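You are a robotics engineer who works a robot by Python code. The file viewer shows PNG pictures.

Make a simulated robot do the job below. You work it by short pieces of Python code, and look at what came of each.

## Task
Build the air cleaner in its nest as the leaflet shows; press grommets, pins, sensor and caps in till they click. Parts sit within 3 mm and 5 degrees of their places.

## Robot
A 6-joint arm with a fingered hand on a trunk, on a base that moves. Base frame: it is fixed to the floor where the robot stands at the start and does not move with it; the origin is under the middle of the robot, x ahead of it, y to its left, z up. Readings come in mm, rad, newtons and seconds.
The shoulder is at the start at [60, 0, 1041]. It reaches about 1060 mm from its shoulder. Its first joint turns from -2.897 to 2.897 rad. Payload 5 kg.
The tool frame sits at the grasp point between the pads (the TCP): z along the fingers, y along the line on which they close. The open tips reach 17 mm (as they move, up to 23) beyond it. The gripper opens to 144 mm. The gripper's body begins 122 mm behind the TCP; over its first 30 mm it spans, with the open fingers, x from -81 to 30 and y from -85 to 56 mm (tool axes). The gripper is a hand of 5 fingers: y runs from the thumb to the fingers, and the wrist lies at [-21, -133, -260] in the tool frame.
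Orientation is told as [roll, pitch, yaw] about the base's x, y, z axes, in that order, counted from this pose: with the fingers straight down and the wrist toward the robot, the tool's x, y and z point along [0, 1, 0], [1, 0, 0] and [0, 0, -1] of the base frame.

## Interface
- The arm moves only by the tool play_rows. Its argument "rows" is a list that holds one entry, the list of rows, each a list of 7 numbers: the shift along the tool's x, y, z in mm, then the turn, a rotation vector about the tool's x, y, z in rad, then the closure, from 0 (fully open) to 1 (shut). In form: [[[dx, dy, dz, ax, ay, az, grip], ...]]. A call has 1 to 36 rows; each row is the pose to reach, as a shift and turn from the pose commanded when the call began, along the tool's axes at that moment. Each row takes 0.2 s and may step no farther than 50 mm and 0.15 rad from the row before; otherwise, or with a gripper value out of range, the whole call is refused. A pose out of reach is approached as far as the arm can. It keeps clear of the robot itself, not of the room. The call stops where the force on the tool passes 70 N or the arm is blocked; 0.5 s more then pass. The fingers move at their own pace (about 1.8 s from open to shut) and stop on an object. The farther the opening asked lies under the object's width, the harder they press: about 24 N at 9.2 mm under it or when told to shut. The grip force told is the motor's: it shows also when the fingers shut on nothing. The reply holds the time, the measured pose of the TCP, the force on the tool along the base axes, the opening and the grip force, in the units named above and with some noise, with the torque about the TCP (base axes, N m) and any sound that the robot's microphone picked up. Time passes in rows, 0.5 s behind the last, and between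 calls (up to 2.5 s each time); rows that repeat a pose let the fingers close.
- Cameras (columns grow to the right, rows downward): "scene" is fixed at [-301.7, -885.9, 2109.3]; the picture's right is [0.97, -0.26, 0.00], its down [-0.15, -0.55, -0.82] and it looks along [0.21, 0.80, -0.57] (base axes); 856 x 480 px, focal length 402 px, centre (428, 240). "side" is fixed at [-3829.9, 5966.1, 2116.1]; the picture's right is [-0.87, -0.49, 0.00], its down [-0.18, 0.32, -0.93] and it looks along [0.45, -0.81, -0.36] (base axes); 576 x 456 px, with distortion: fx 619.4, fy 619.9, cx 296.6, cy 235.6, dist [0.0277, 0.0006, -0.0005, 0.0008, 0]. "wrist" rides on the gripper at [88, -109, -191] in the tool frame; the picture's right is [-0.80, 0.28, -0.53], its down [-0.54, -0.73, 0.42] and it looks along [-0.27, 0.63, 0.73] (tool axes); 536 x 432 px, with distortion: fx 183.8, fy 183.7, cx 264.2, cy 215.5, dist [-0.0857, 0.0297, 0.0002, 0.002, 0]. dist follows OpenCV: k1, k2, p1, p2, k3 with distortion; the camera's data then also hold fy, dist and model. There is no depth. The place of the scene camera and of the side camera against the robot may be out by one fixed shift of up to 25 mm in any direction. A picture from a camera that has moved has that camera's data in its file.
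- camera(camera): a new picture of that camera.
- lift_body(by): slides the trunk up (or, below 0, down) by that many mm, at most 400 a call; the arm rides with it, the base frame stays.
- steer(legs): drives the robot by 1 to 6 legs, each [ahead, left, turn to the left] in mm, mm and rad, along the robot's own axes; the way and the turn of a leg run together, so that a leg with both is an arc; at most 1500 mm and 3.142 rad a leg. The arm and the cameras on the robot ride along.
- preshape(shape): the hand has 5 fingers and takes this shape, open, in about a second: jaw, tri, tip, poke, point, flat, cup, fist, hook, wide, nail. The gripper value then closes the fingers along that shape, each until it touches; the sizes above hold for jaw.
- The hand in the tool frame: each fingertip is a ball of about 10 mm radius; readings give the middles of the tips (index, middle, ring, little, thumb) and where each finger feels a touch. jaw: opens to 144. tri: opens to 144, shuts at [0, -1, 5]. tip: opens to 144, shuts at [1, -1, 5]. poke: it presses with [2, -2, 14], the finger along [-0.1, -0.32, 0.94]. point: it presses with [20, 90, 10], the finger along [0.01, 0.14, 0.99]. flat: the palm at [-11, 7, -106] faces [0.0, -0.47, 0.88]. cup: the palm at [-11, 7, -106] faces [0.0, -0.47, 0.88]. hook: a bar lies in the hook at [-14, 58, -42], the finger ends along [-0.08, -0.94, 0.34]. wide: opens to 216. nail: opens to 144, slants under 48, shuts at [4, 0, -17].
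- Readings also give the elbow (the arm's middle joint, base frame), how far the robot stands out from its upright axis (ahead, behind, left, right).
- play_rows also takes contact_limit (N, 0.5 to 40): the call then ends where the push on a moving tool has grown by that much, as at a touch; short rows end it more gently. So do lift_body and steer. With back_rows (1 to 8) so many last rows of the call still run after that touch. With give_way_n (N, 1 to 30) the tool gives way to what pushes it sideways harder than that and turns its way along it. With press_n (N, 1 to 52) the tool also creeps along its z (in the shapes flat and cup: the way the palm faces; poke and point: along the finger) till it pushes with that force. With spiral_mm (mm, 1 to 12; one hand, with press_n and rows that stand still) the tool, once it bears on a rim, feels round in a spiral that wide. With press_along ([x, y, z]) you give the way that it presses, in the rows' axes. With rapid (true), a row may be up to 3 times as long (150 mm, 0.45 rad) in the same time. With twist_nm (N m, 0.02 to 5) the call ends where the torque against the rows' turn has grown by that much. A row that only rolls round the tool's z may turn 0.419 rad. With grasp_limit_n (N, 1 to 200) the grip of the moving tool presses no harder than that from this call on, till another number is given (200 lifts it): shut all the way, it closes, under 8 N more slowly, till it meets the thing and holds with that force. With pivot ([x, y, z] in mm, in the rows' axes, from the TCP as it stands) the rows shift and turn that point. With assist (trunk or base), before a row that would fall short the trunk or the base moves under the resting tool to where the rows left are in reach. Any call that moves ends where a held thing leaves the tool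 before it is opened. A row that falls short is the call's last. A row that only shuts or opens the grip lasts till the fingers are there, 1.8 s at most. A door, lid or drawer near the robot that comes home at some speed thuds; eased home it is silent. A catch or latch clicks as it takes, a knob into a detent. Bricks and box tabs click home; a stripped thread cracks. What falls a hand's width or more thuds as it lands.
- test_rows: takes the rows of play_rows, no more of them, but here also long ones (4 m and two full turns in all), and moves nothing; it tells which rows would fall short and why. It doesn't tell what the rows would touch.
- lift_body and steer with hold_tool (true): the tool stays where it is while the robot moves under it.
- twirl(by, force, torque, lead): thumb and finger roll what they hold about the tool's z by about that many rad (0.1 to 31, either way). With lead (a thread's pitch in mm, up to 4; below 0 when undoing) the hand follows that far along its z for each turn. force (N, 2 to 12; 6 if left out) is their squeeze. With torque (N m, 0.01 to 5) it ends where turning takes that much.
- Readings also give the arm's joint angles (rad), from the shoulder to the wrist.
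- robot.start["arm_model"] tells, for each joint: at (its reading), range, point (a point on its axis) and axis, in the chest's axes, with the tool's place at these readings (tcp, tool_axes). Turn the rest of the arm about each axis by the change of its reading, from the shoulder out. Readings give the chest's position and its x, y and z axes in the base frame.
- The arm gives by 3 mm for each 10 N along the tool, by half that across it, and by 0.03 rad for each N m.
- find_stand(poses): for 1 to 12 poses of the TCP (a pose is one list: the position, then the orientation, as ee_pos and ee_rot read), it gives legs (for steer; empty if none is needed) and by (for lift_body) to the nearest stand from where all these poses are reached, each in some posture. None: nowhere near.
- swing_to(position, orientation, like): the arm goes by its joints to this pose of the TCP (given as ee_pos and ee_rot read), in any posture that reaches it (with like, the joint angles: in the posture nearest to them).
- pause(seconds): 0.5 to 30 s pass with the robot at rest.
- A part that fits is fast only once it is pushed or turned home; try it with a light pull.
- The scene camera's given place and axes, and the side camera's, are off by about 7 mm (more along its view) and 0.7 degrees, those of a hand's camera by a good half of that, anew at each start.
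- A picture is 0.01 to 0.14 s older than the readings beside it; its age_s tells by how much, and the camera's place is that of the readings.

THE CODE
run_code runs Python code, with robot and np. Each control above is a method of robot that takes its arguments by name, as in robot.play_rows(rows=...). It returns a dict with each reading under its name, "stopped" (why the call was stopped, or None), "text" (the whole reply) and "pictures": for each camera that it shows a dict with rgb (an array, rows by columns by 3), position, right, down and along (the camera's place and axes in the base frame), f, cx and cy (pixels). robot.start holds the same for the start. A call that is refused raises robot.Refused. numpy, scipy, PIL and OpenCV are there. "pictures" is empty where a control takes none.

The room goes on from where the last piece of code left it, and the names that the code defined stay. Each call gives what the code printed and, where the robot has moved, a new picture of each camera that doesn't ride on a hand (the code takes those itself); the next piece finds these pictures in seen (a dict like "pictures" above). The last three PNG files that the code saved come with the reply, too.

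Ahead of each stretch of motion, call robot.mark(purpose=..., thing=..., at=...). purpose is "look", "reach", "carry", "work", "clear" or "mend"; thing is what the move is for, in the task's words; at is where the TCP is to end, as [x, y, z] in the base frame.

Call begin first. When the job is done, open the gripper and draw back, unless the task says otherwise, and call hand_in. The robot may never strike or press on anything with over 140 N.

Request:
begin()

```text
The code runs in /workdir/runs/start0.
time_s: 0.0
ee_pos: [131.0, 401.6, 1100.1]
ee_rot: [0.0, 0.0, -0.001]
wrist_force: [0.5, -0.2, 0.1]
ft_torque: [0.03, -0.02, 0.01]
width: 143.5
gripper_force: 0.1
shape: jaw
fingertips: [[8.5, 80.8, 6.0], [-16.2, 81.9, 6.4], [-39.1, 82.6, 0.9], [-60.5, 79.8, -26.4], [0.8, -83.1, 1.9]]
joint angles: [-1.733, -0.185, 0.0, 1.936, -1.22, 1.845, 1.223]
elbow: [63.5, -26.6, 1399.4]
trunk travel left (down, up): [-450.0, 140.0]
robot x, y, heading: [-0.3, 1.4, 0.005]
stands out: [319.0, 319.0, 507.0, 319.0]
chest position: [-1.4, 2.2, 1041.9]
chest axes: [[1.0, 0.0, 0.0004], [0.0, 1.0, -0.0012], [-0.0004, 0.0012, 1.0]]
at 0 s; pictures: scene, side
```

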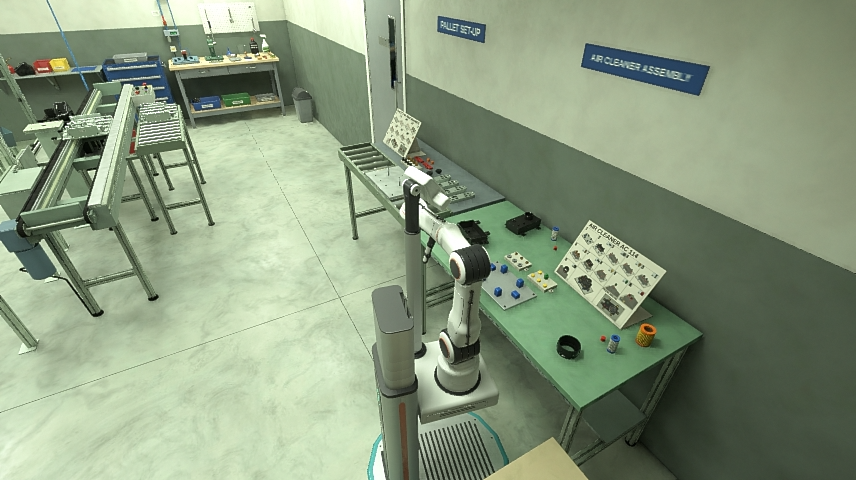

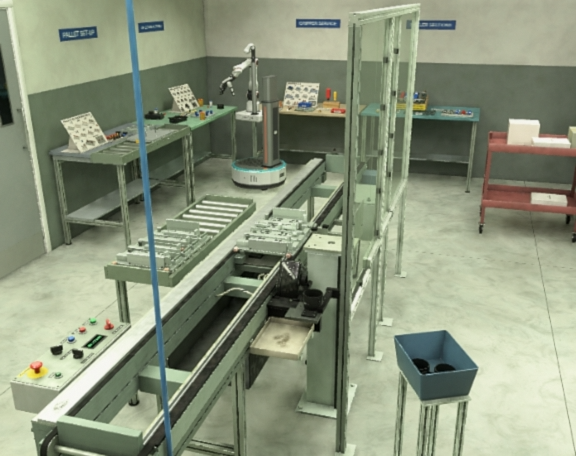

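```python
from PIL import Image
import cv2
print(robot.start.keys())
print(robot.start['arm_model'])
p=robot.start['pictures']['scene']
print({k:v for k,v in p.items() if k!='rgb'})
im=Image.fromarray(p['rgb']).crop((420,170,720,400)).resize((1500,1150),Image.LANCZOS); im.save('a.png')
r=robot.camera(camera='wrist')
print(r['text'])
w=r['pictures']['wrist']
print({k:v for k,v in w.items() if k!='rgb'})
Image.fromarray(w['rgb']).resize((1072,864),Image.LANCZOS).save('b.png')
```

```text
dict_keys(['stopped', 'text', 'time_s', 'ee_pos', 'ee_rot', 'wrist_force', 'ft_torque', 'width', 'gripper_force', 'shape', 'fingertips', 'joint angles', 'elbow', 'trunk travel left (down, up)', 'robot x, y, heading', 'stands out', 'chest position', 'chest axes', 'pictures', 'arm_model'])
{'at': [-1.73294, -0.1857, 0.0, 1.93505, -1.21981, 1.84551, 1.22365], 'range': [[-2.86234, 2.86234], [-1.46608, 2.05949], [0.0, 0.0], [0.03491, 2.56563], [-2.86234, 2.86234], [-2.86234, 2.86234], [-3.00197, 3.00197]], 'point': [[60.3, -1.1, -171.4], [60.4, -1.3, 0.2], [63.6, -20.8, 104.5], [64.9, -28.2, 355.1], [42.9, 106.1, 370.4], [-1.4, 377.1, 321.2], [40.6, 377.2, 265.2]], 'axis': [[-0.0004, 0.0012, -1.0], [-0.9869, -0.1614, 0.0002], [0.0, 0.0, 0.0], [-0.9869, -0.1614, 0.0002], [-0.1589, 0.9714, -0.1764], [-0.3503, 0.2962, -0.8886], [0.6008, 0.0012, -0.7994]], 'slides': [False, False, False, False, False, False, False], 'tcp': [131.6, 398.8, 60.9], 'tool_axes': [[0.0002, 1.0, 0.0017], [1.0, -0.0002, -0.0012], [-0.0012, 0.0017, -1.0]]}
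{'position': array([-301.7, -885.9, 2109.3]), 'right': array([ 0.9662, -0.2577,  0.    ]), 'down': array([-0.146 , -0.5476, -0.8239]), 'along': array([ 0.2123,  0.7961, -0.5667]), 'f': 402.3, 'cx': 428.0, 'cy': 240.0, 'age_s': 0.05}
taken
{'position': array([  21.1,  488.9, 1291.9]), 'right': array([ 0.2841, -0.7957,  0.5349]), 'down': array([-0.7256, -0.5431, -0.4226]), 'along': array([ 0.6268, -0.268 , -0.7316]), 'f': 183.8, 'cx': 264.2, 'cy': 215.5, 'fy': 183.7, 'dist': array([-0.0857,  0.0297,  0.0002,  0.002 ,  0.    ]), 'model': 'radial', 'age_s': 0.05}
at 0 s; pictures: a.png, b.png
```

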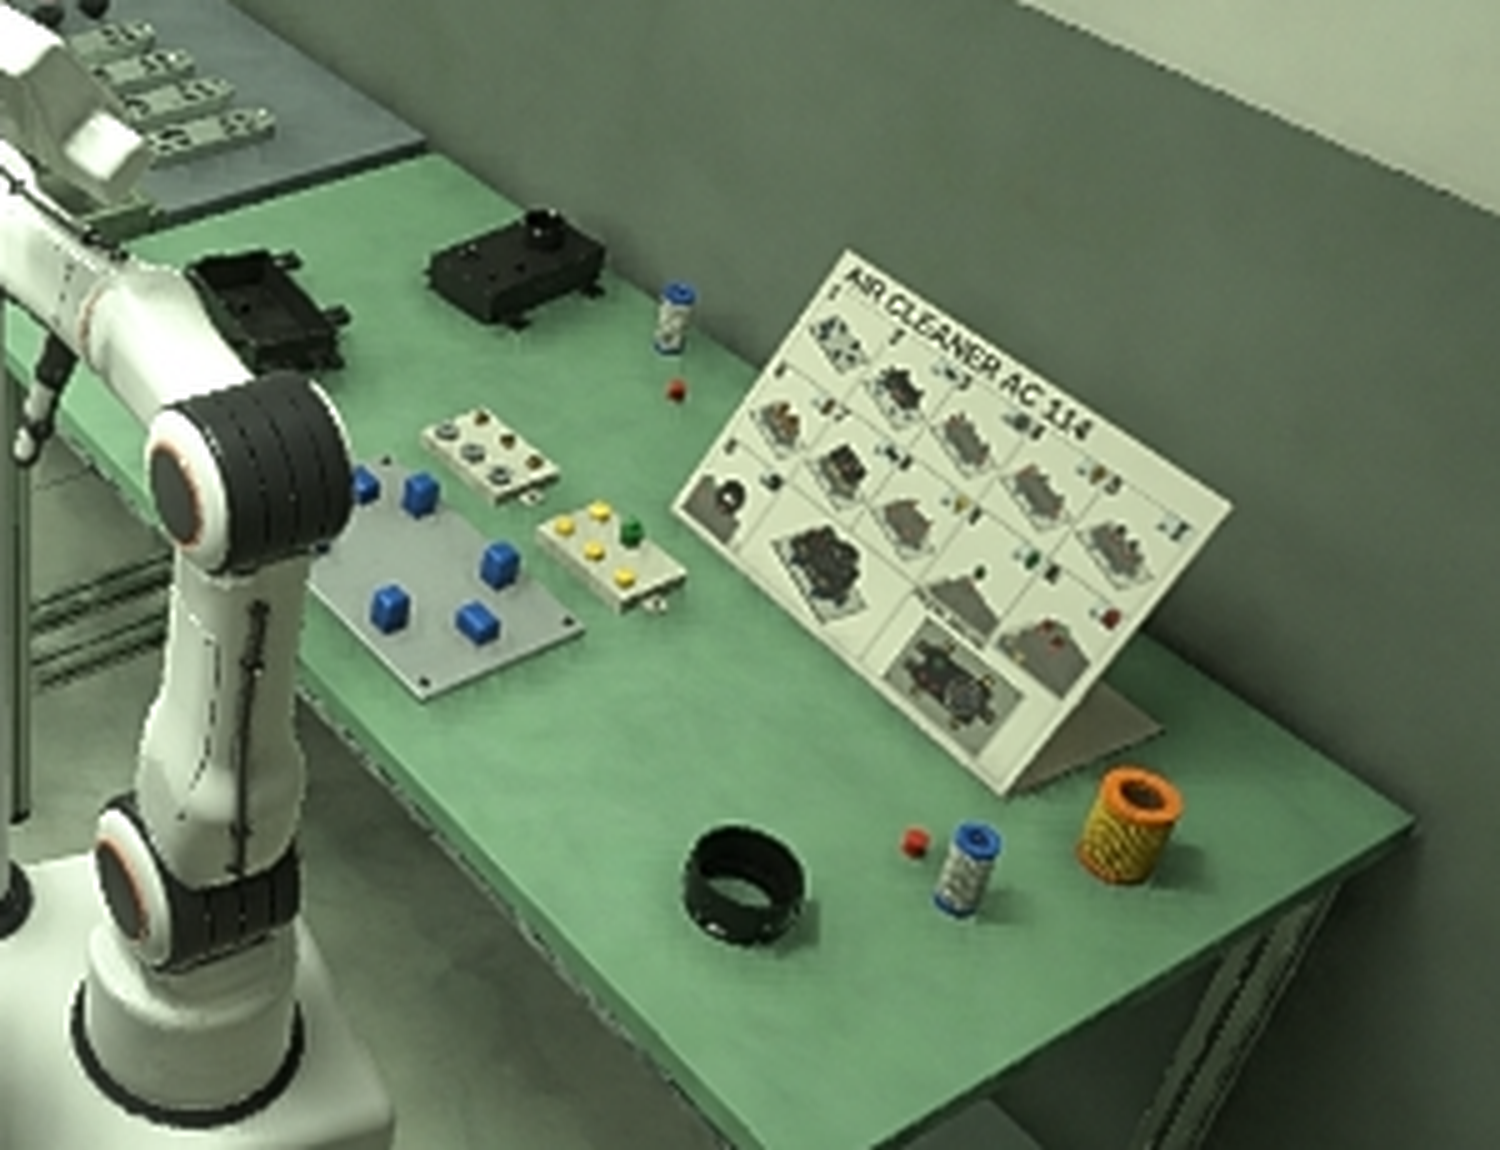

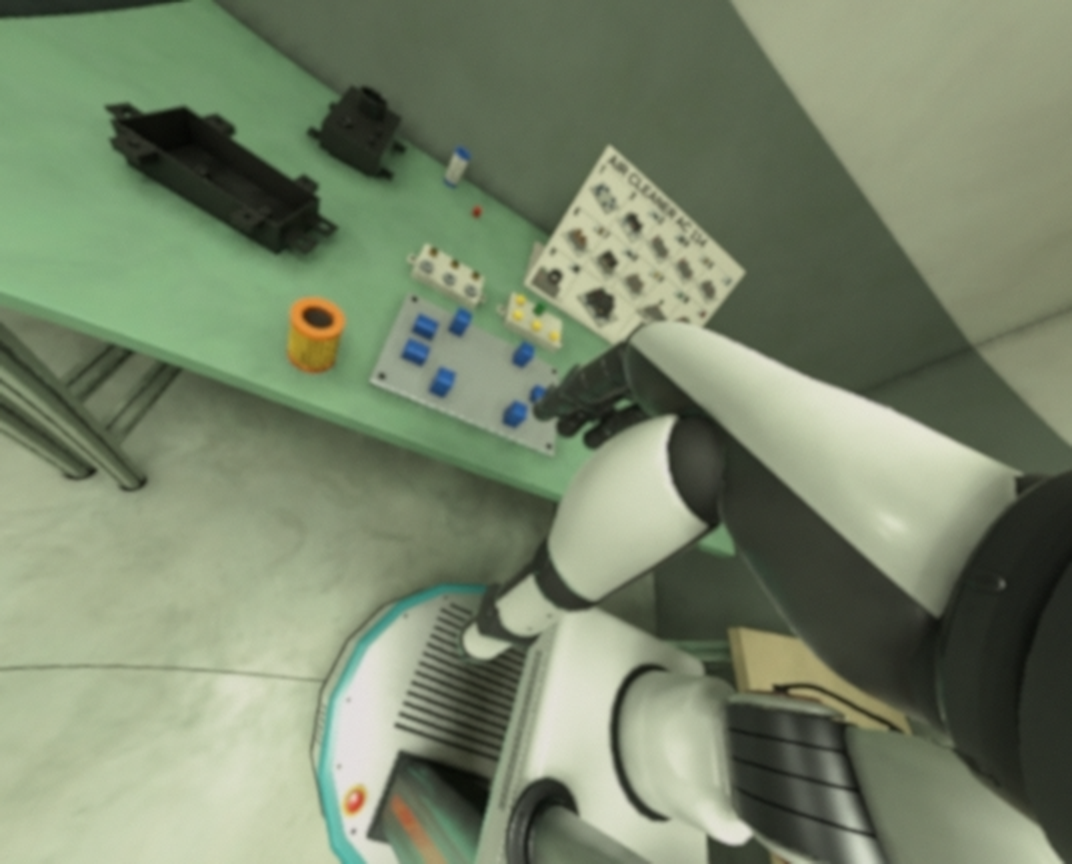

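```python
from scipy.spatial.transform import Rotation as Rot
import pickle, os
np.set_printoptions(precision=1,suppress=True,linewidth=160)
def Kd(p):
    K=np.array([[p['f'],0,p['cx']],[0,p.get('fy',p['f']),p['cy']],[0,0,1.]])
    return K,np.array(p.get('dist',np.zeros(5)),float)
def Rc(p):
    M=np.array([p['right'],p['down'],p['along']],float).T
    U,_,V=np.linalg.svd(M); return U@V
def ray(p,u,v):
    K,d=Kd(p)
    n=cv2.undistortPointsIter(np.array([[[u,v]]],float),K,d,None,None,(3,100,1e-9))[0,0]
    r=Rc(p)@np.array([n[0],n[1],1.]); return np.array(p['position'],float),r/np.linalg.norm(r)
def onz(p,u,v,z):
    o,r=ray(p,u,v); return o+r*(z-o[2])/r[2]
def tri(obs):
    A=np.zeros((3,3));b=np.zeros(3);L=[]
    for p,u,v in obs:
        o,r=ray(p,u,v);M=np.eye(3)-np.outer(r,r);A+=M;b+=M@o;L.append((o,M))
    X=np.linalg.solve(A,b); return X,np.array([np.linalg.norm(M@(X-o)) for o,M in L])
def proj(p,X):
    X=np.atleast_2d(np.array(X,float));K,d=Kd(p)
    Xc=(X-p['position'])@Rc(p)
    return cv2.projectPoints(Xc,np.zeros(3),np.zeros(3),K,d)[0][:,0]
R0=np.array([[0,1,0],[1,0,0],[0,0,-1.]]).T
def rpy2R(rpy): return Rot.from_euler('xyz',rpy).as_matrix()@R0
def R2rpy(R): return Rot.from_matrix(R@R0.T).as_euler('xyz')
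S0=robot.start['pictures']['scene']; W0=w
def sc(x,y): return (S0,420+x/5-0.5,170+y/5-0.5)
def wr(x,y): return (W0,x/2-0.5,y/2-0.5)
pts={'leafTL':((848,250),(610,145)),'leafTR':((1233,507),(745,272)),'leafBL':((672,510),(525,283)),
'red1':((677,391),(477,212)),'blue1top':((680,293),(462,153)),'green':((631,530),(539,309)),
'nest_bl':((387,461),(414,299)),'nest_fr':((425,682),(549,446)),'yel':((625,577),(555,336)),'outlet':((545,219),(373,95))}
for k,(a,b) in pts.items(): print(k,*tri([sc(*a),wr(*b)]))
```

```text
leafTL [ 849.9  483.5 1117.9] [4.6 4.6]
leafTR [ 932.5   75.7 1111.4] [7.2 7.2]
leafBL [706.9 458.8 859.8] [11.1 11.1]
red1 [803.  626.3 867.9] [7.8 7.8]
blue1top [842.5 713.8 929.3] [6.2 6.2]
green [631.7 412.5 883.6] [8.2 8.2]
nest_bl [458.5 589.5 871.6] [10.5 10.5]
nest_fr [373.2 291.8 861.6] [12. 12.]
yel [599.3 359.5 877.7] [10. 10.]
outlet [755.9 868.2 945.3] [4.5 4.5]
at 0 s; pictures: none, as the robot has not moved
```

```python
def avg(cam,n=6):
    ps=[robot.camera(camera=cam)['pictures'][cam] for i in range(n)]
    q=dict(ps[-1]); q['rgb']=np.mean([x['rgb'].astype(float) for x in ps],0).round().astype(np.uint8)
    for k in ('position','right','down','along'): q[k]=np.mean([x[k] for x in ps],0)
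    return q
def warp(p,O,U,V,nu,nv):
    a,b=np.meshgrid(np.arange(nu),np.arange(nv))
    X=np.array(O)+a.reshape(-1,1)*np.array(U)+b.reshape(-1,1)*np.array(V)
    Xc=(X-p['position'])@Rc(p); K,d=Kd(p)
    x=Xc[:,0]/Xc[:,2];y=Xc[:,1]/Xc[:,2];r2=x*x+y*y
    g=1+d[0]*r2+d[1]*r2*r2
    xd=x*g+2*d[2]*x*y+d[3]*(r2+2*x*x); yd=y*g+d[2]*(r2+2*y*y)+2*d[3]*x*y
    u=K[0,0]*xd+K[0,2];v=K[1,1]*yd+K[1,2]; u[Xc[:,2]<=0]=-99
    return cv2.remap(p['rgb'],u.reshape(nv,nu).astype('f4'),v.reshape(nv,nu).astype('f4'),cv2.INTER_CUBIC)
def top(p,z,x0,x1,y0,y1,s=1.,grid=50,gam=1.):
    # up = +x, left = +y
    im=warp(p,[x1,y1,z],[0,-1/s,0],[-1/s,0,0],int((y1-y0)*s),int((x1-x0)*s))
    if gam!=1: im=(255*(im/255.)**gam).astype(np.uint8)
    im=np.ascontiguousarray(im)
    if grid:
        ov=im.copy()
        for x in np.arange(np.ceil(x0/grid)*grid,x1,grid):
            v=int(round((x1-x)*s)); cv2.line(ov,(0,v),(im.shape[1],v),(255,255,255),1)
        for y in np.arange(np.ceil(y0/grid)*grid,y1,grid):
            u=int(round((y1-y)*s)); cv2.line(ov,(u,0),(u,im.shape[0]),(255,255,255),1)
        im=cv2.addWeighted(im,.75,ov,.25,0)
        for x in np.arange(np.ceil(x0/grid)*grid,x1,grid):
            cv2.putText(im,str(int(x)),(0,int((x1-x)*s)),0,.4,(255,0,255),1)
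        for y in np.arange(np.ceil(y0/grid)*grid,y1,grid):
            cv2.putText(im,str(int(y)),(int((y1-y)*s),12),0,.4,(255,0,255),1)
    return im
def sv(im,n): Image.fromarray(im).save(n)
S0=avg('scene',8); W0=avg('wrist',8)
sv(top(S0,850,200,1100,-400,1300,.9,100),'a.png'); sv(top(W0,850,200,1100,-400,1300,.9,100),'b.png')
sv(cv2.resize(S0['rgb'][210:335,545:675],None,fx=9,fy=9,interpolation=cv2.INTER_LANCZOS4),'c.png')
```

```text
at 0 s; pictures: a.png, b.png, c.png
```

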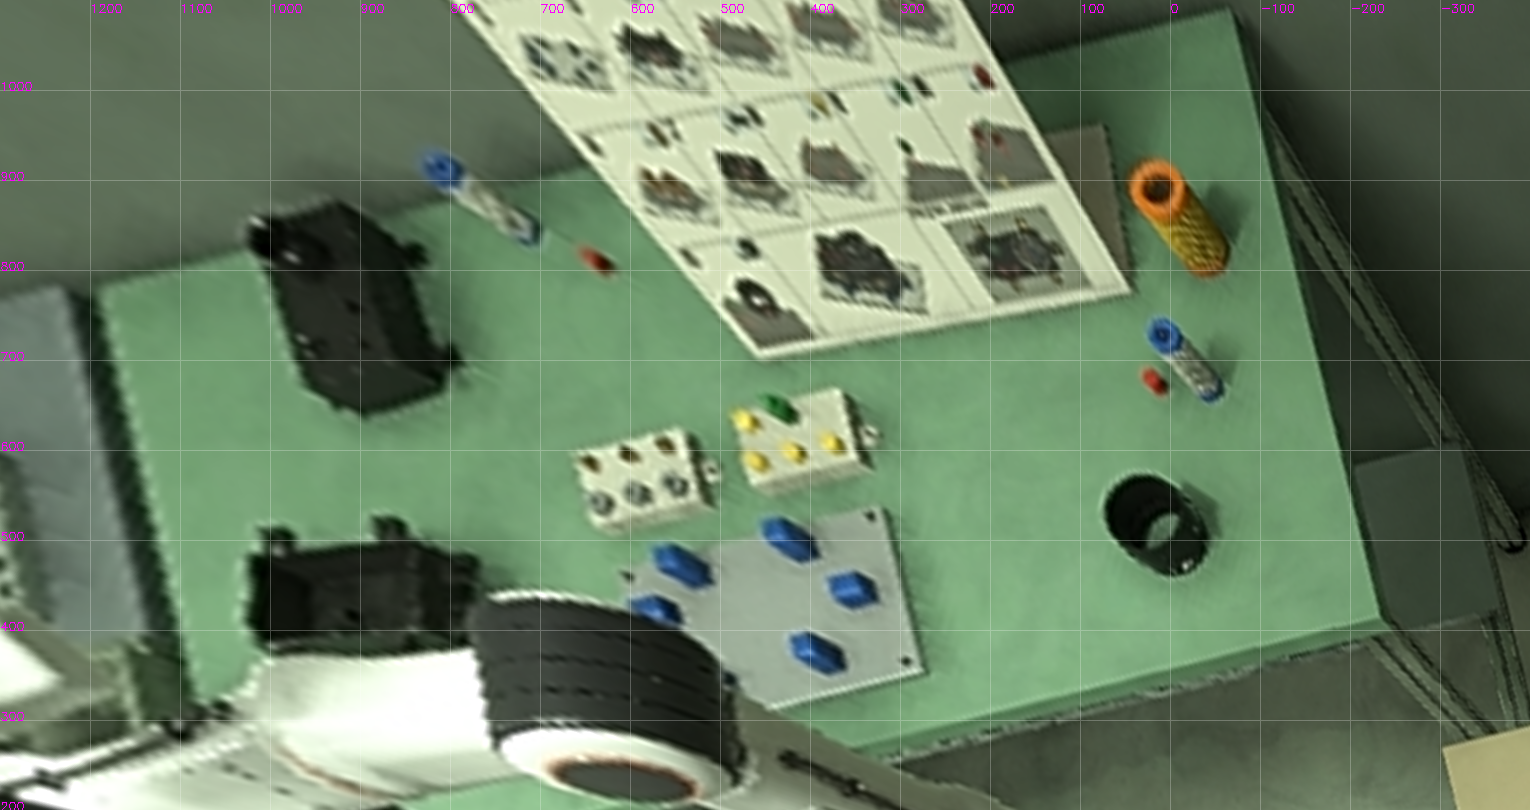

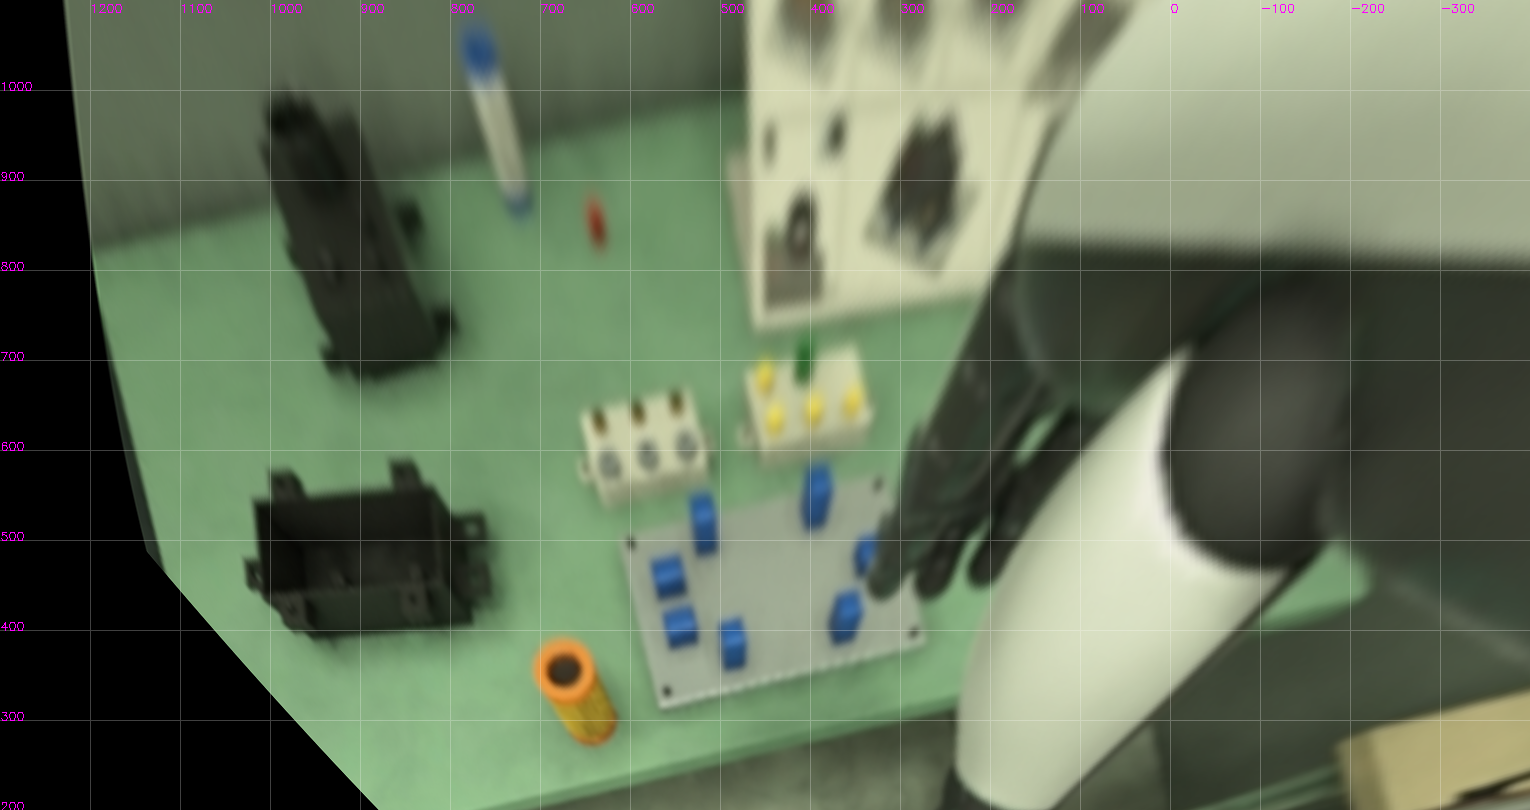

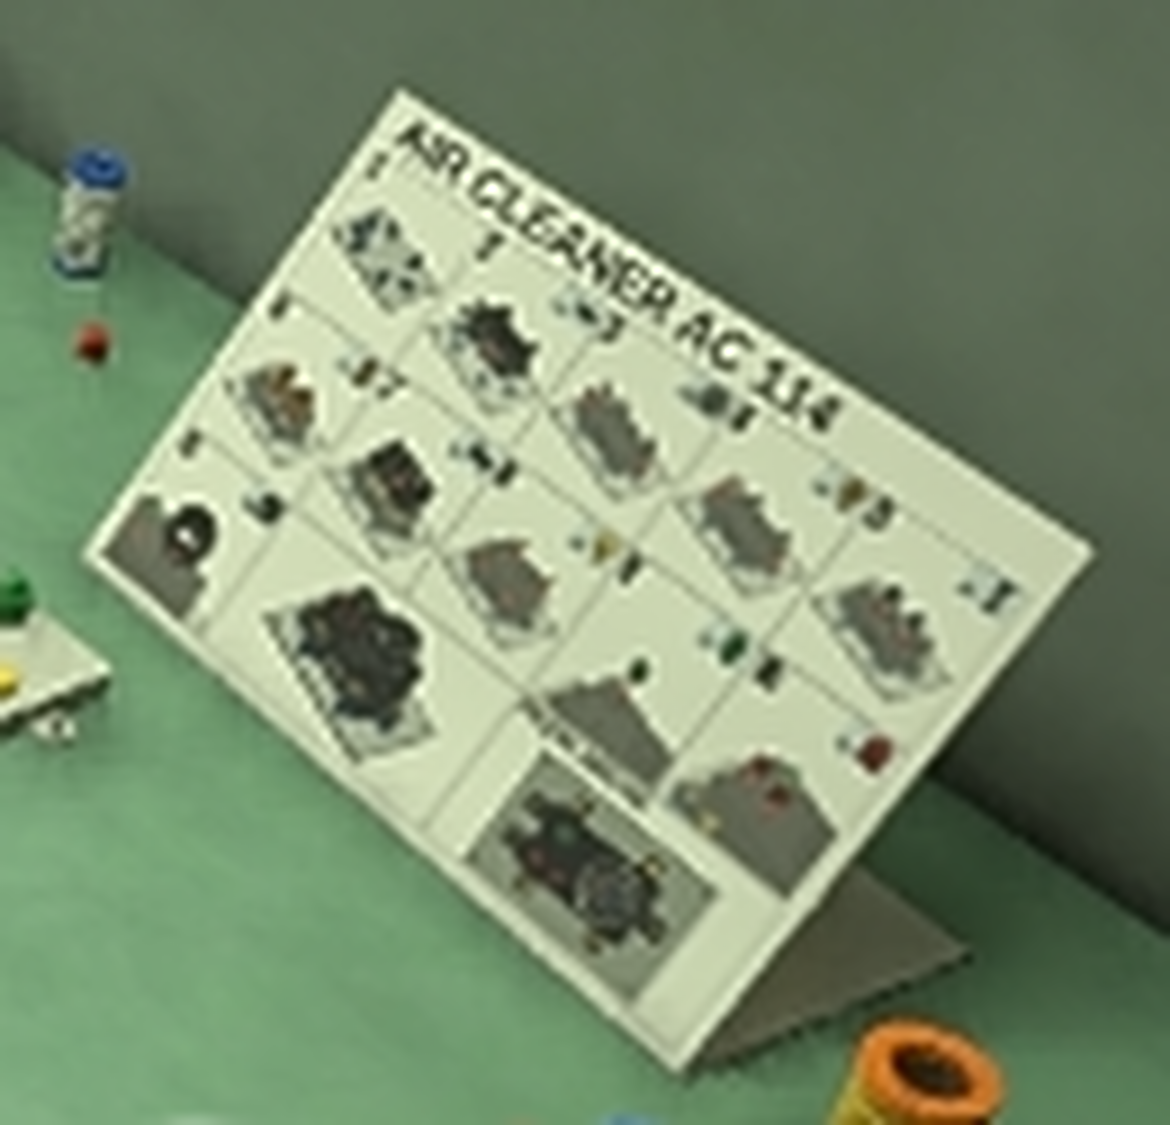

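```python
def crop(p,x0,y0,x1,y1,s,gam=1.):
    im=p['rgb'][y0:y1,x0:x1]
    if gam!=1: im=(255*(im/255.)**gam).astype(np.uint8)
    return cv2.resize(im,None,fx=s,fy=s,interpolation=cv2.INTER_CUBIC)
sv(crop(S0,330,150,720,480,3.5,.8),'a.png')
D0=avg('side',6)
sv(crop(D0,30,30,330,260,4.5,.8),'b.png')
sv(crop(W0,30,20,300,230,5,.6),'c.png')
```

```text
at 0 s; pictures: a.png, b.png, c.png
```

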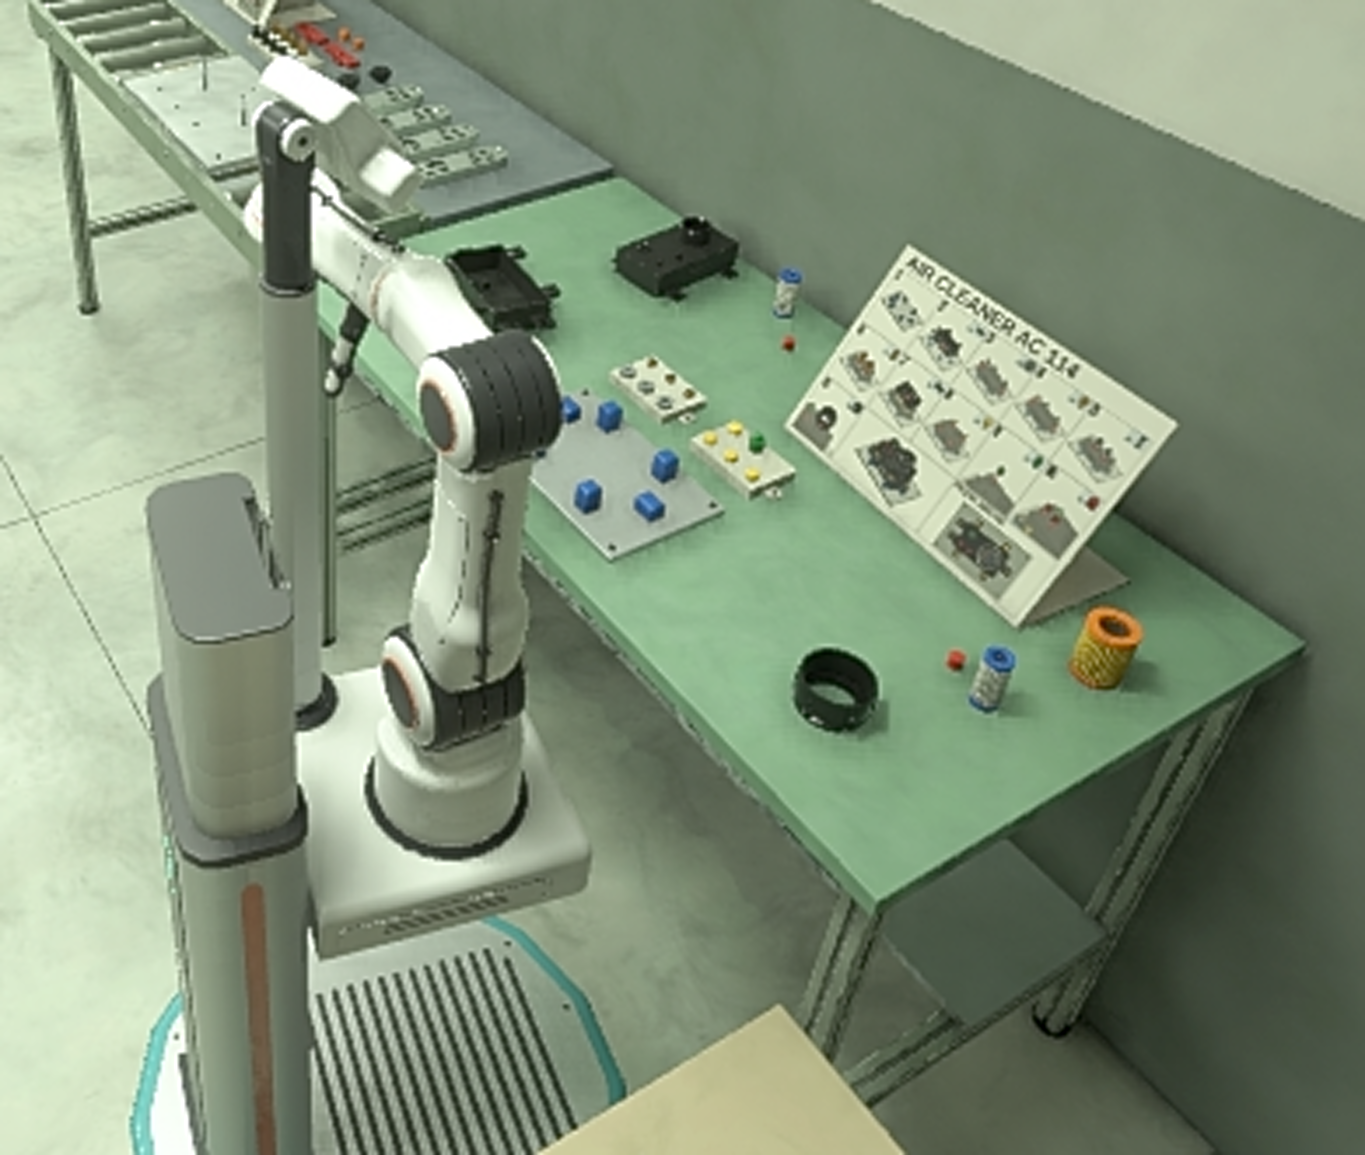

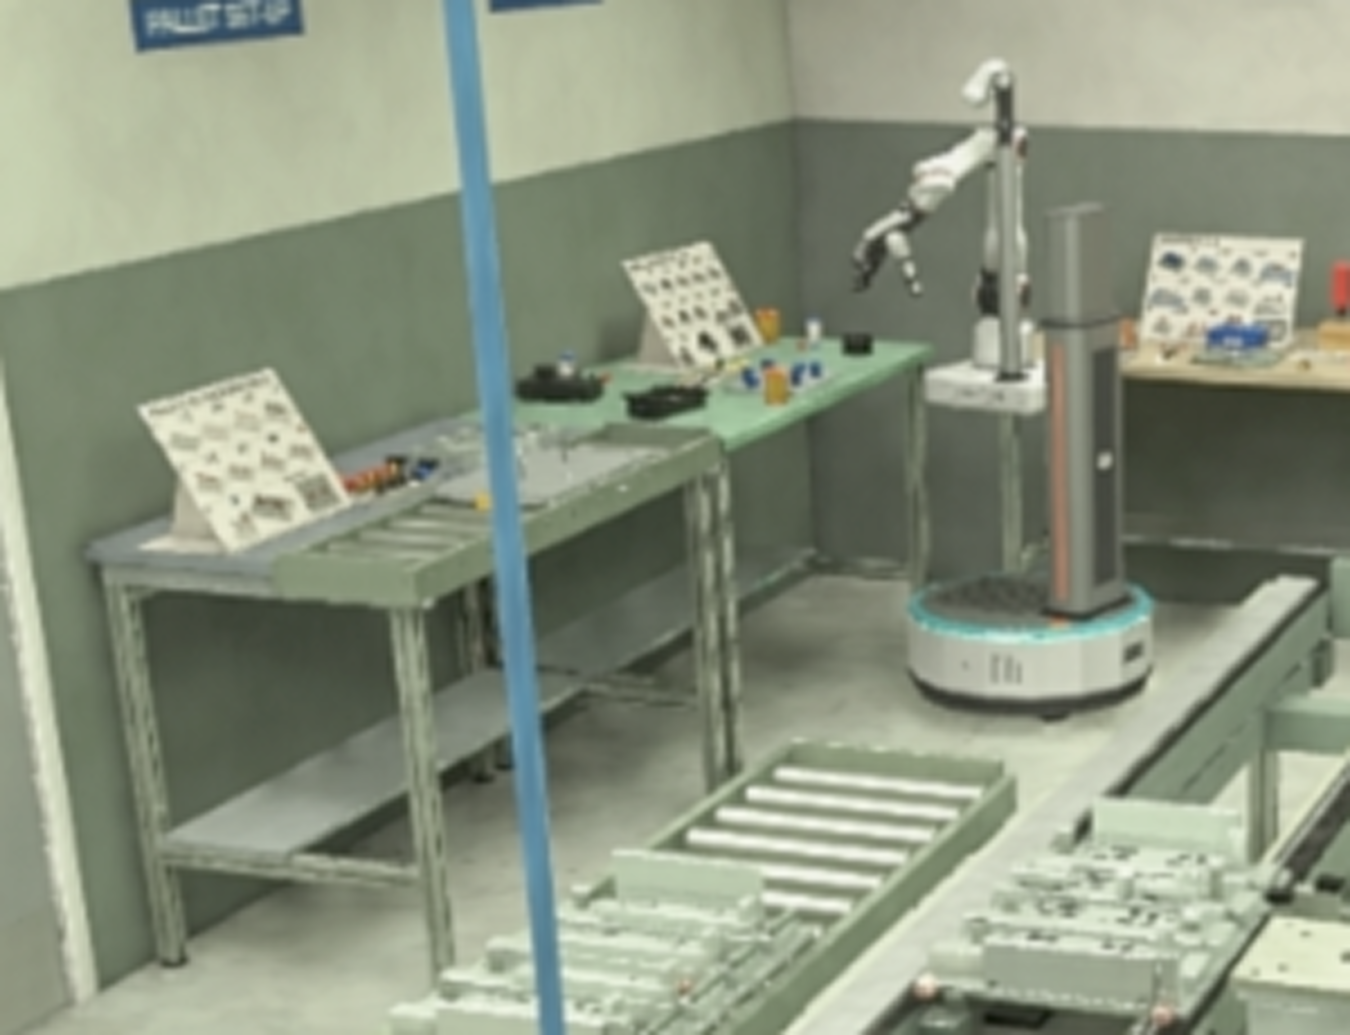

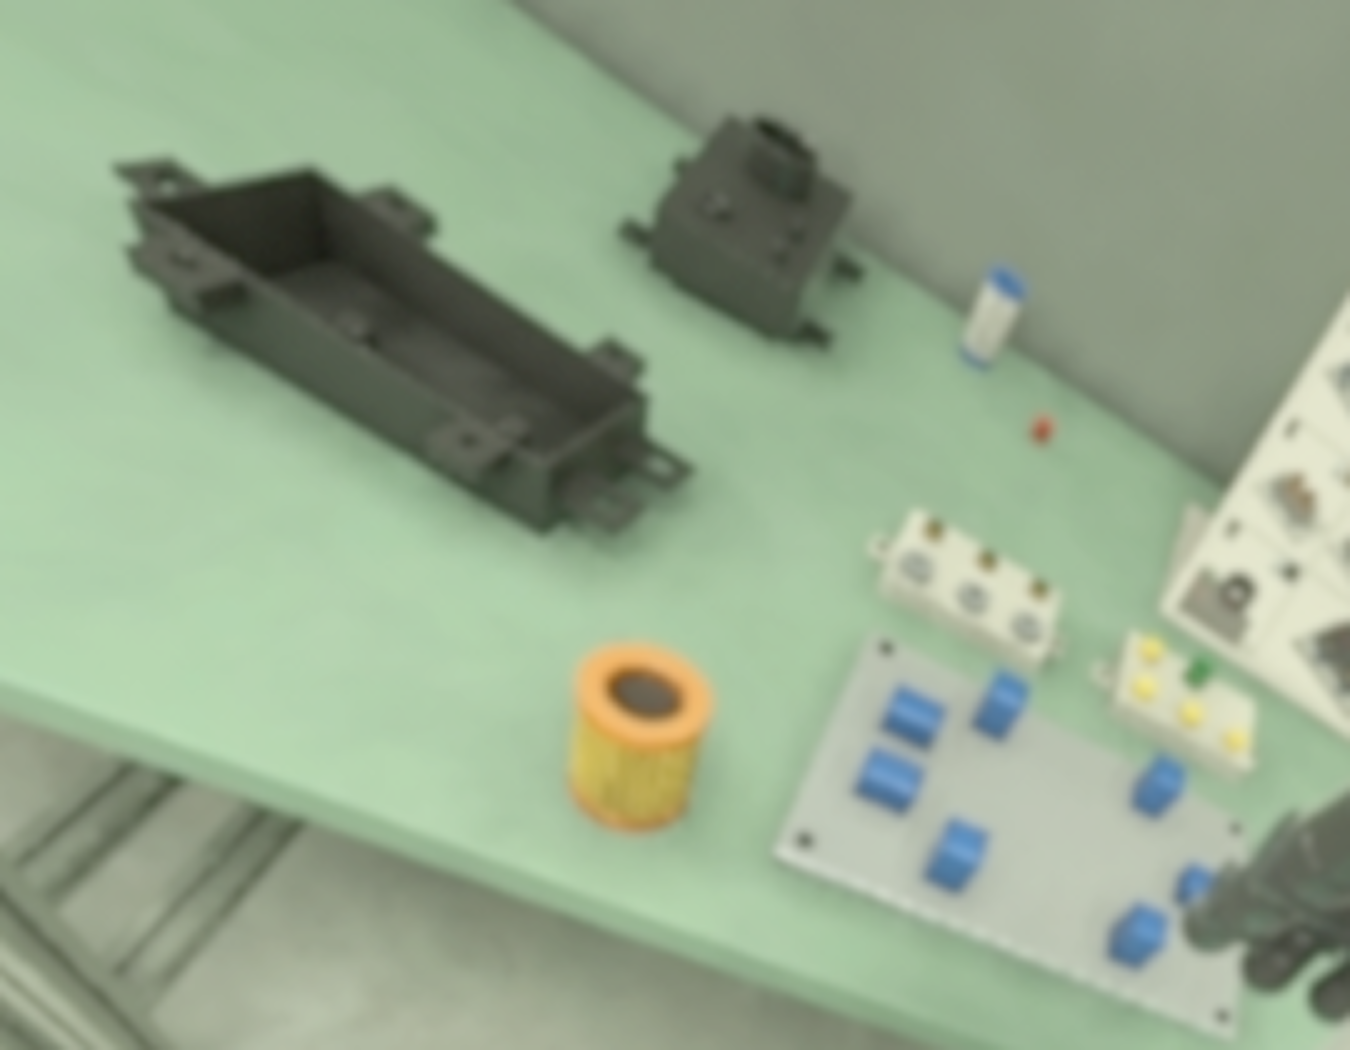

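```python
AM=robot.start['arm_model']
Q0=np.array(AM['at']);PT=np.array(AM['point']);AX=np.array(AM['axis']);RG=np.array(AM['range'])
TA=np.array(AM['tool_axes']).T; U_,_,V_=np.linalg.svd(TA); TA=U_@V_
JI=[0,1,3,4,5,6]
AXn=AX.copy()
for i in JI: AXn[i]/=np.linalg.norm(AX[i])
def rv(v): return cv2.Rodrigues(np.array(v,float))[0]
def lg(R): return Rot.from_matrix(R).as_rotvec()
def fk(q,full=False):
    R=np.eye(3);t=np.zeros(3);ax=[];pt=[]
    for i in JI:
        ax.append(R@AXn[i]);pt.append(R@PT[i]+t)
        Ri=rv(AXn[i]*(q[i]-Q0[i])); t=R@(PT[i]-Ri@PT[i])+t; R=R@Ri
    p=R@np.array(AM['tcp'])+t
    if full: return p,R@TA,np.array(ax),np.array(pt)
    return p,R@TA
def jac(q):
    p,R,ax,pt=fk(q,True)
    return p,R,np.vstack([np.cross(ax,p-pt).T/300,ax.T])
def ik(p,R,q,ch,it=60):
    cp,cR=ch; pl=cR.T@(np.array(p)-cp); Rl=cR.T@R; q=np.array(q,float).copy()
    for k in range(it):
        pp,RR,J=jac(q); e=np.r_[(pl-pp)/300,lg(Rl@RR.T)]
        if np.linalg.norm(e)<1e-4: break
        dq=J.T@np.linalg.solve(J@J.T+1e-4*np.eye(6),e); dq*=min(1,.3/np.abs(dq).max())
        q[JI]+=dq
    return q,np.linalg.norm(e),np.linalg.svd(J)[1][-1]
def marg(q): return min(min(q[i]-RG[i,0],RG[i,1]-q[i]) for i in JI)
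def Rz(a): return rv([0,0,a])
def chest(x,y,h,z=1042): return np.array([x,y,z],float),Rz(h)
TH=np.radians(14.3); Ub=np.array([np.cos(TH),np.sin(TH),0]); Vb=np.array([-np.sin(TH),np.cos(TH),0])
def uv(u,v,z=0): return u*Ub+v*Vb+np.array([0,0,z])
def Ry(deg): return rpy2R([0,0,np.radians(deg)])
np.set_printoptions(precision=2,suppress=True,linewidth=160)
# yaw range at the nest, for several stands
for u0,v0,zc in [(0,320,1042),(60,320,1042),(100,320,1042),(100,320,950)]:
    b=uv(u0,v0); ch=chest(b[0],b[1],TH,zc)
    qs,e,s=ik([435,445,960],Ry(14),Q0+np.array([1.5,0,0,0,1.2,0,-1.2]),ch,200)
    print('stand',u0,v0,zc,qs,e,s)
    for sg in (1,-1):
        q=qs.copy()
        for a in range(0,200,15):
            q,e,s=ik([435,445,960],Ry(14+sg*a),q,ch)
            if a%30==0 or e>1e-3: print('  ',14+sg*a,q,round(e,3),round(s,3),round(marg(q),2))
            if e>1e-3: break
```

```text
stand 0 320 1042 [ 0.05 -0.21  0.    2.32 -0.05  0.45 -0.2 ] 1.7556536066672886e-07 0.15359303819697634
   14 [ 0.05 -0.21  0.    2.32 -0.05  0.45 -0.2 ] 0.0 0.154 0.25
   44 [ 0.21 -0.1   0.    2.22  0.53  0.76 -1.43] 0.0 0.272 0.35
   74 [ 0.28  0.07  0.    2.02  0.43  1.19 -2.05] 0.0 0.427 0.54
   104 [ 0.26  0.25  0.    1.8   0.17  1.59 -2.53] 0.0 0.411 0.48
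   134 [ 0.18  0.4   0.    1.59 -0.15  1.95 -3.  ] 0.0 0.36 0.0
   164 [ 0.07  0.5   0.    1.45 -0.52  2.23 -3.5 ] 0.0 0.294 -0.5
   194 [-0.04  0.51  0.    1.42 -0.84  2.35 -3.97] 0.0 0.259 -0.96
   14 [ 0.05 -0.21  0.    2.32 -0.05  0.45 -0.2 ] 0.0 0.154 0.25
   -16 [-0.16 -0.17  0.    2.28 -0.9   0.73  1.  ] 0.0 0.257 0.28
   -46 [-0.28 -0.03  0.    2.14 -1.09  1.19  1.42] 0.0 0.408 0.43
   -76 [-0.3   0.16  0.    1.92 -1.11  1.6   1.64] 0.0 0.405 0.64
   -106 [-0.25  0.33  0.    1.7  -1.08  1.95  1.81] 0.0 0.35 0.87
   -136 [-0.15  0.45  0.    1.52 -1.02  2.23  2.01] 0.0 0.288 0.63
   -166 [-0.04  0.51  0.    1.42 -0.84  2.35  2.32] 0.0 0.259 0.52
stand 60 320 1042 [ 0.06 -0.4   0.    2.47 -0.05  0.49 -0.23] 1.4959068570194536e-07 0.14910387624923419
   14 [ 0.06 -0.4   0.    2.47 -0.05  0.49 -0.23] 0.0 0.149 0.1
   44 [ 0.25 -0.27  0.    2.37  0.52  0.79 -1.47] 0.0 0.268 0.19
   74 [ 0.32 -0.08  0.    2.19  0.43  1.21 -2.1 ] 0.0 0.417 0.37
   104 [ 0.29  0.1   0.    1.99  0.18  1.57 -2.57] 0.0 0.438 0.43
   134 [ 0.2   0.25  0.    1.81 -0.13  1.88 -3.01] 0.0 0.4 -0.01
   164 [ 0.08  0.33  0.    1.69 -0.46  2.12 -3.46] 0.0 0.35 -0.46
   194 [-0.05  0.35  0.    1.67 -0.75  2.21 -3.88] 0.0 0.322 -0.88
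   14 [ 0.06 -0.4   0.    2.47 -0.05  0.49 -0.23] 0.0 0.149 0.1
   -16 [-0.19 -0.36  0.    2.44 -0.9   0.77  0.99] 0.0 0.253 0.13
   -46 [-0.33 -0.19  0.    2.3  -1.09  1.22  1.44] 0.0 0.416 0.27
   -76 [-0.34  0.01  0.    2.1  -1.1   1.6   1.69] 0.0 0.437 0.47
   -106 [-0.28  0.17  0.    1.9  -1.04  1.9   1.88] 0.0 0.391 0.67
   -136 [-0.17  0.29  0.    1.74 -0.94  2.13  2.1 ] 0.0 0.342 0.73
   -166 [-0.05  0.35  0.    1.67 -0.75  2.21  2.41] 0.0 0.322 0.6
stand 100 320 1042 [ 0.06 -0.54  0.    2.56 -0.06  0.54 -0.25] 4.832064680172077e-05 0.14839891857627482
   14 [ 0.06 -0.54  0.    2.56 -0.06  0.54 -0.25] 0.0 0.148 0.0
   44 [ 0.29 -0.4   0.    2.47  0.49  0.84 -1.49] 0.0 0.263 0.09
   74 [ 0.36 -0.19  0.    2.3   0.41  1.23 -2.13] 0.0 0.398 0.27
   104 [ 0.32 -0.    0.    2.11  0.17  1.57 -2.6 ] 0.0 0.446 0.4
   134 [ 0.22  0.14  0.    1.94 -0.13  1.86 -3.03] 0.0 0.42 -0.02
   164 [ 0.09  0.23  0.    1.83 -0.44  2.07 -3.45] 0.0 0.379 -0.45
   194 [-0.05  0.24  0.    1.81 -0.71  2.15 -3.84] 0.0 0.356 -0.84
   14 [ 0.06 -0.54  0.    2.56 -0.06  0.54 -0.25] 0.0 0.148 0.0
   -16 [-0.22 -0.49  0.    2.53 -0.89  0.83  0.97] 0.0 0.248 0.03
   -46 [-0.37 -0.3   0.    2.4  -1.1   1.26  1.45] 0.0 0.406 0.17
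   -76 [-0.38 -0.1   0.    2.21 -1.09  1.61  1.71] 0.0 0.457 0.36
   -106 [-0.3   0.07  0.    2.02 -1.02  1.89  1.91] 0.0 0.415 0.54
   -136 [-0.19  0.19  0.    1.88 -0.91  2.08  2.14] 0.0 0.372 0.69
   -166 [-0.05  0.24  0.    1.81 -0.71  2.15  2.45] 0.0 0.356 0.56
stand 100 320 950 [ 0.06 -0.61  0.    2.38 -0.17  0.85 -0.31] 1.0915811907241654e-07 0.21025578760626457
   14 [ 0.06 -0.61  0.    2.38 -0.17  0.85 -0.31] 0.0 0.21 0.18
   44 [ 0.29 -0.49  0.    2.3   0.28  1.09 -1.36] 0.0 0.3 0.27
   74 [ 0.36 -0.28  0.    2.14  0.25  1.47 -2.04] 0.0 0.412 0.42
   104 [ 0.32 -0.09  0.    1.96  0.04  1.82 -2.57] 0.0 0.428 0.43
   134 [ 0.22  0.07  0.    1.8  -0.27  2.14 -3.08] 0.0 0.375 -0.08
   164 [ 0.09  0.15  0.    1.69 -0.64  2.41 -3.61] 0.0 0.297 -0.61
   194 [-0.05  0.17  0.    1.67 -0.98  2.53 -4.09] 0.0 0.251 -1.09
   14 [ 0.06 -0.61  0.    2.38 -0.17  0.85 -0.31] 0.0 0.21 0.18
   -16 [-0.22 -0.57  0.    2.36 -0.83  1.08  0.69] 0.0 0.282 0.21
   -46 [-0.37 -0.39  0.    2.23 -1.11  1.5   1.18] 0.0 0.422 0.33
   -76 [-0.38 -0.18  0.    2.06 -1.19  1.88  1.45] 0.0 0.431 0.51
   -106 [-0.3  -0.01  0.    1.88 -1.2   2.2   1.65] 0.0 0.36 0.67
   -136 [-0.19  0.12  0.    1.74 -1.15  2.44  1.86] 0.0 0.283 0.42
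   -166 [-0.05  0.17  0.    1.67 -0.98  2.53  2.19] 0.0 0.251 0.33
at 0 s; pictures: none, as the robot has not moved
```

```python
for z in (760,800,830,860):
    print(z,[onz(S0,330+x/3.5,150+y/3.5,z).round() for x,y in [(590,850),(318,920),(445,800)]])
print('edge',[ (lambda X:(X.round(),round(X@Ub),round(X@Vb)))(onz(S0,330+x/3.5,150+y/3.5,850)) for x,y in [(875,897),(530,535),(1305,643),(620,177)]])
# occlusion mask
mask=np.zeros((432,536),np.uint8)
cv2.fillPoly(mask,[np.array([(262,200),(280,180),(325,158),(400,185),(536,230),(536,432),(330,432),(330,270),(270,300),(245,335),(228,325),(235,295),(272,260),(285,235),(265,215)])],255)
CP=np.array([88,-109,-191.]); 
def toolpose(r): return np.array(r['ee_pos'],float),rpy2R(r['ee_rot'])
p_,R_=toolpose(robot.start)
CR=R_.T@Rc(W0); print(CR.T, R_.T@(W0['position']-p_))
def vcam(p,R):
    M=R@CR; return dict(position=p+R@CP,right=M[:,0],down=M[:,1],along=M[:,2],f=183.8,fy=183.7,cx=264.2,cy=215.5,dist=W0['dist'])
BL=np.array([712,460,852.]);TL=np.array([850,485,1115.]);TR=np.array([935,75,1115.])
eu=TR-TL;ev=BL-TL;nl=np.cross(ev,eu);nl/=np.linalg.norm(nl); nl*=-np.sign(nl[0]); print(nl)
HP=np.array([[9,82,5],[-16,82,6],[-39,83,0],[-61,80,-27],[0,-83,3],[20,90,-50],[-70,90,-60],[25,55,-120],[-80,55,-120],[88,-109,-191],[-21,-133,-260],[0,-85,-60]],float)
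b=uv(80,300); CH=chest(b[0],b[1],TH,982)
from scipy.optimize import minimize
dm=cv2.distanceTransform(np.pad(255-mask,1),cv2.DIST_L2,3)[1:-1,1:-1]
def score(x,cells,verbose=False):
    p=x[:3]*100;R=rpy2R(x[3:]);c=vcam(p,R)
    X=np.array([TL+eu*a+ev*b for a,b in cells])
    Xc=(X-c['position'])@Rc(c)
    if (Xc[:,2]<20).any() or (np.abs(Xc[:,:2]/Xc[:,2:])>2.2).any(): return 50+np.abs(x[3:5]).sum()
    u=proj(c,X);du=proj(c,X+eu/np.linalg.norm(eu))-u;dv=proj(c,X+ev/np.linalg.norm(ev))-u
    s=np.array([np.linalg.svd(np.array([a,b]))[1][-1] for a,b in zip(du,dv)])
    pen=0
    for a in u:
        ac=np.clip(a,0,[535,431]); pen+=np.abs(a-ac).sum()*.02+max(0,6-dm[int(ac[1]),int(ac[0])])*.2
    H=HP@R.T+p
    cl=((H-TL)@nl).min(); pen+=max(0,60-cl)*.05+max(0,960-H[:,2].min())*.05
    if verbose: print('res',s.min(),s.mean(),'pen',pen,'clear',cl,H[:,2].min())
    return -s.min()-s.mean()+pen
cells=[(a,b) for a in np.linspace(.03,.97,5) for b in np.linspace(.12,.97,4)]
rng=np.random.default_rng(0);res=[]
for k in range(24):
    x0=np.r_[6.3,2.5,11,0,-.6,rng.uniform(-1.5,1)]+rng.normal(0,.3,6)
    o=minimize(score,x0,args=(cells,),method='Nelder-Mead',options=dict(maxfev=900)); res.append((o.fun,o.x))
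res.sort(key=lambda t:t[0])
for f,x in res[:8]:
    q,e,s=ik(x[:3]*100,rpy2R(x[3:]),np.array([0,0,0,2,-1,1.2,1.4]),CH,200); print(round(f,2),x,q,round(e,3),round(s,2)); score(x,cells,True)
```

```text
760 [array([199., -53., 760.]), array([-108.,  -57.,  760.]), array([ 66.,  48., 760.])]
800 [array([184., -78., 800.]), array([-113.,  -82.,  800.]), array([ 55.,  21., 800.])]
830 [array([173., -97., 830.]), array([-118., -100.,  830.]), array([ 47.,  -0., 830.])]
860 [array([ 162., -115.,  860.]), array([-122., -119.,  860.]), array([ 39., -21., 860.])]
edge [(array([ 416., -230.,  850.]), 346, -326), (array([274., 339., 850.]), 349, 261), (array([1090.,  -68.,  850.]), 1039, -336), (array([ 778., 1185.,  850.]), 1047, 956)]
[[-0.8   0.28 -0.53]
 [-0.54 -0.73  0.42]
 [-0.27  0.63  0.73]] [  87.19 -109.99 -191.8 ]
[-0.86 -0.18  0.47]
-0.91 [ 7.29  0.87 11.01 -0.04 -0.62  0.35] [ 0.92  0.29  0.    1.56  1.1   1.1  -2.03] 0.0 0.33
res 0.41799545374497693 0.49041587578772283 pen 0.0 clear 126.27053797821831 1049.9901725754055
-0.88 [ 7.94  2.89 12.13 -0.04 -0.31  0.55] [ 0.52  0.47  0.    0.85  0.31  1.34 -1.27] 0.0 0.21
res 0.42688618444867693 0.44823344396530873 pen 0.0 clear 65.56115525689927 1184.9889505097622
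-0.87 [ 7.09  0.1  10.14  0.54 -0.61 -0.09] [ 1.08  0.55  0.    1.5   1.17  1.33 -1.93] 0.0 0.36
res 0.40864475350361146 0.4653044358428409 pen 0.0 clear 115.15674738416074 963.6058081623928
-0.83 [ 7.56  2.24 13.14 -0.15 -0.52  0.53] [ 0.67  0.29  0.    0.97  0.53  1.26 -1.4 ] 0.0 0.24
res 0.3910437390324411 0.43965770162454054 pen 0.0 clear 173.95361589627302 1270.3050337157895
-0.83 [ 7.32  2.56 12.39  0.11 -0.51  0.49] [ 0.69  0.25  0.    1.22  0.69  1.32 -1.5 ] 0.0 0.3
res 0.3944557486143884 0.43183313253408545 pen 0.0 clear 146.3047037112169 1195.3647433116391
-0.76 [ 8.04  2.03 12.34  0.01 -0.44  0.26] [ 0.62  0.38  0.    1.01  0.45  1.07 -1.12] 0.0 0.24
res 0.38989905035770567 0.47757898770731533 pen 0.1045599952340126 clear 91.55123505039845 1195.2034268917116
-0.76 [ 7.99  1.13 11.54 -0.02 -0.15  0.18] [ 0.67  0.64  0.    0.65  0.04  1.4  -1.03] 0.0 0.14
res 0.3011774387438754 0.4582922455588482 pen 0.0 clear 60.000345941899845 1139.0020234470485
-0.66 [ 5.91  0.92 14.15  0.21 -0.83  0.13] [ 1.16  0.03  0.    1.26  0.95  1.48 -1.53] 0.0 0.33
res 0.3027989604467624 0.35691875066812256 pen 0.0 clear 406.6723891132142 1351.771128214429
at 0 s; pictures: none, as the robot has not moved
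```

```python
from scipy.optimize import differential_evolution
for nm,(a0,a1,b0,b1) in dict(R=(.45,.97,.12,.97),L=(.03,.55,.12,.97),RB=(.55,.97,.4,.97)).items():
    cells=[(a,b) for a in np.linspace(a0,a1,3) for b in np.linspace(b0,b1,4)]
    o=differential_evolution(score,[(5.5,9),(-.5,5.5),(9.5,13),(-.6,.6),(-1,.3),(-.8,1.2)],args=(cells,),maxiter=50,popsize=12,seed=1,polish=False)
    x=o.x; q,e,s=ik(x[:3]*100,rpy2R(x[3:]),np.array([0.7,0.3,0,1.2,.7,1.3,-1.5]),CH,200); print(nm,x,q,round(e,3),round(s,2)); score(x,cells,True)
    print(vcam(x[:3]*100,rpy2R(x[3:]))['position'])
```

```text
R [ 7.84  0.42 10.29  0.54 -0.53 -0.54] [ 0.83  0.36  0.    1.69  1.72  0.57 -1.72] 0.0 0.19
res 0.5100471671472506 0.707002957276026 pen 0.0 clear 63.62000489596378 984.3518318466644
[ 600.26  123.69 1153.58]
L [ 7.3   1.92 10.07  0.35 -0.52 -0.31] [ 0.63  0.1   0.    2.03  1.92  0.45 -1.99] 0.0 0.15
res 0.5245504350722449 0.6683924997203111 pen 0.0 clear 64.85479769785586 963.2492812228102
[ 544.76  268.56 1134.05]
RB [ 8.23  1.34 11.27 -0.58 -0.61  0.9 ] [ 0.78  0.44  0.    1.34  1.17  1.1  -2.46] 0.0 0.3
res 0.6247283625306329 0.7368731983733449 pen 0.0 clear 61.61988164969409 1077.1893698552772
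[ 588.06  125.17 1155.82]
at 0 s; pictures: none, as the robot has not moved
```

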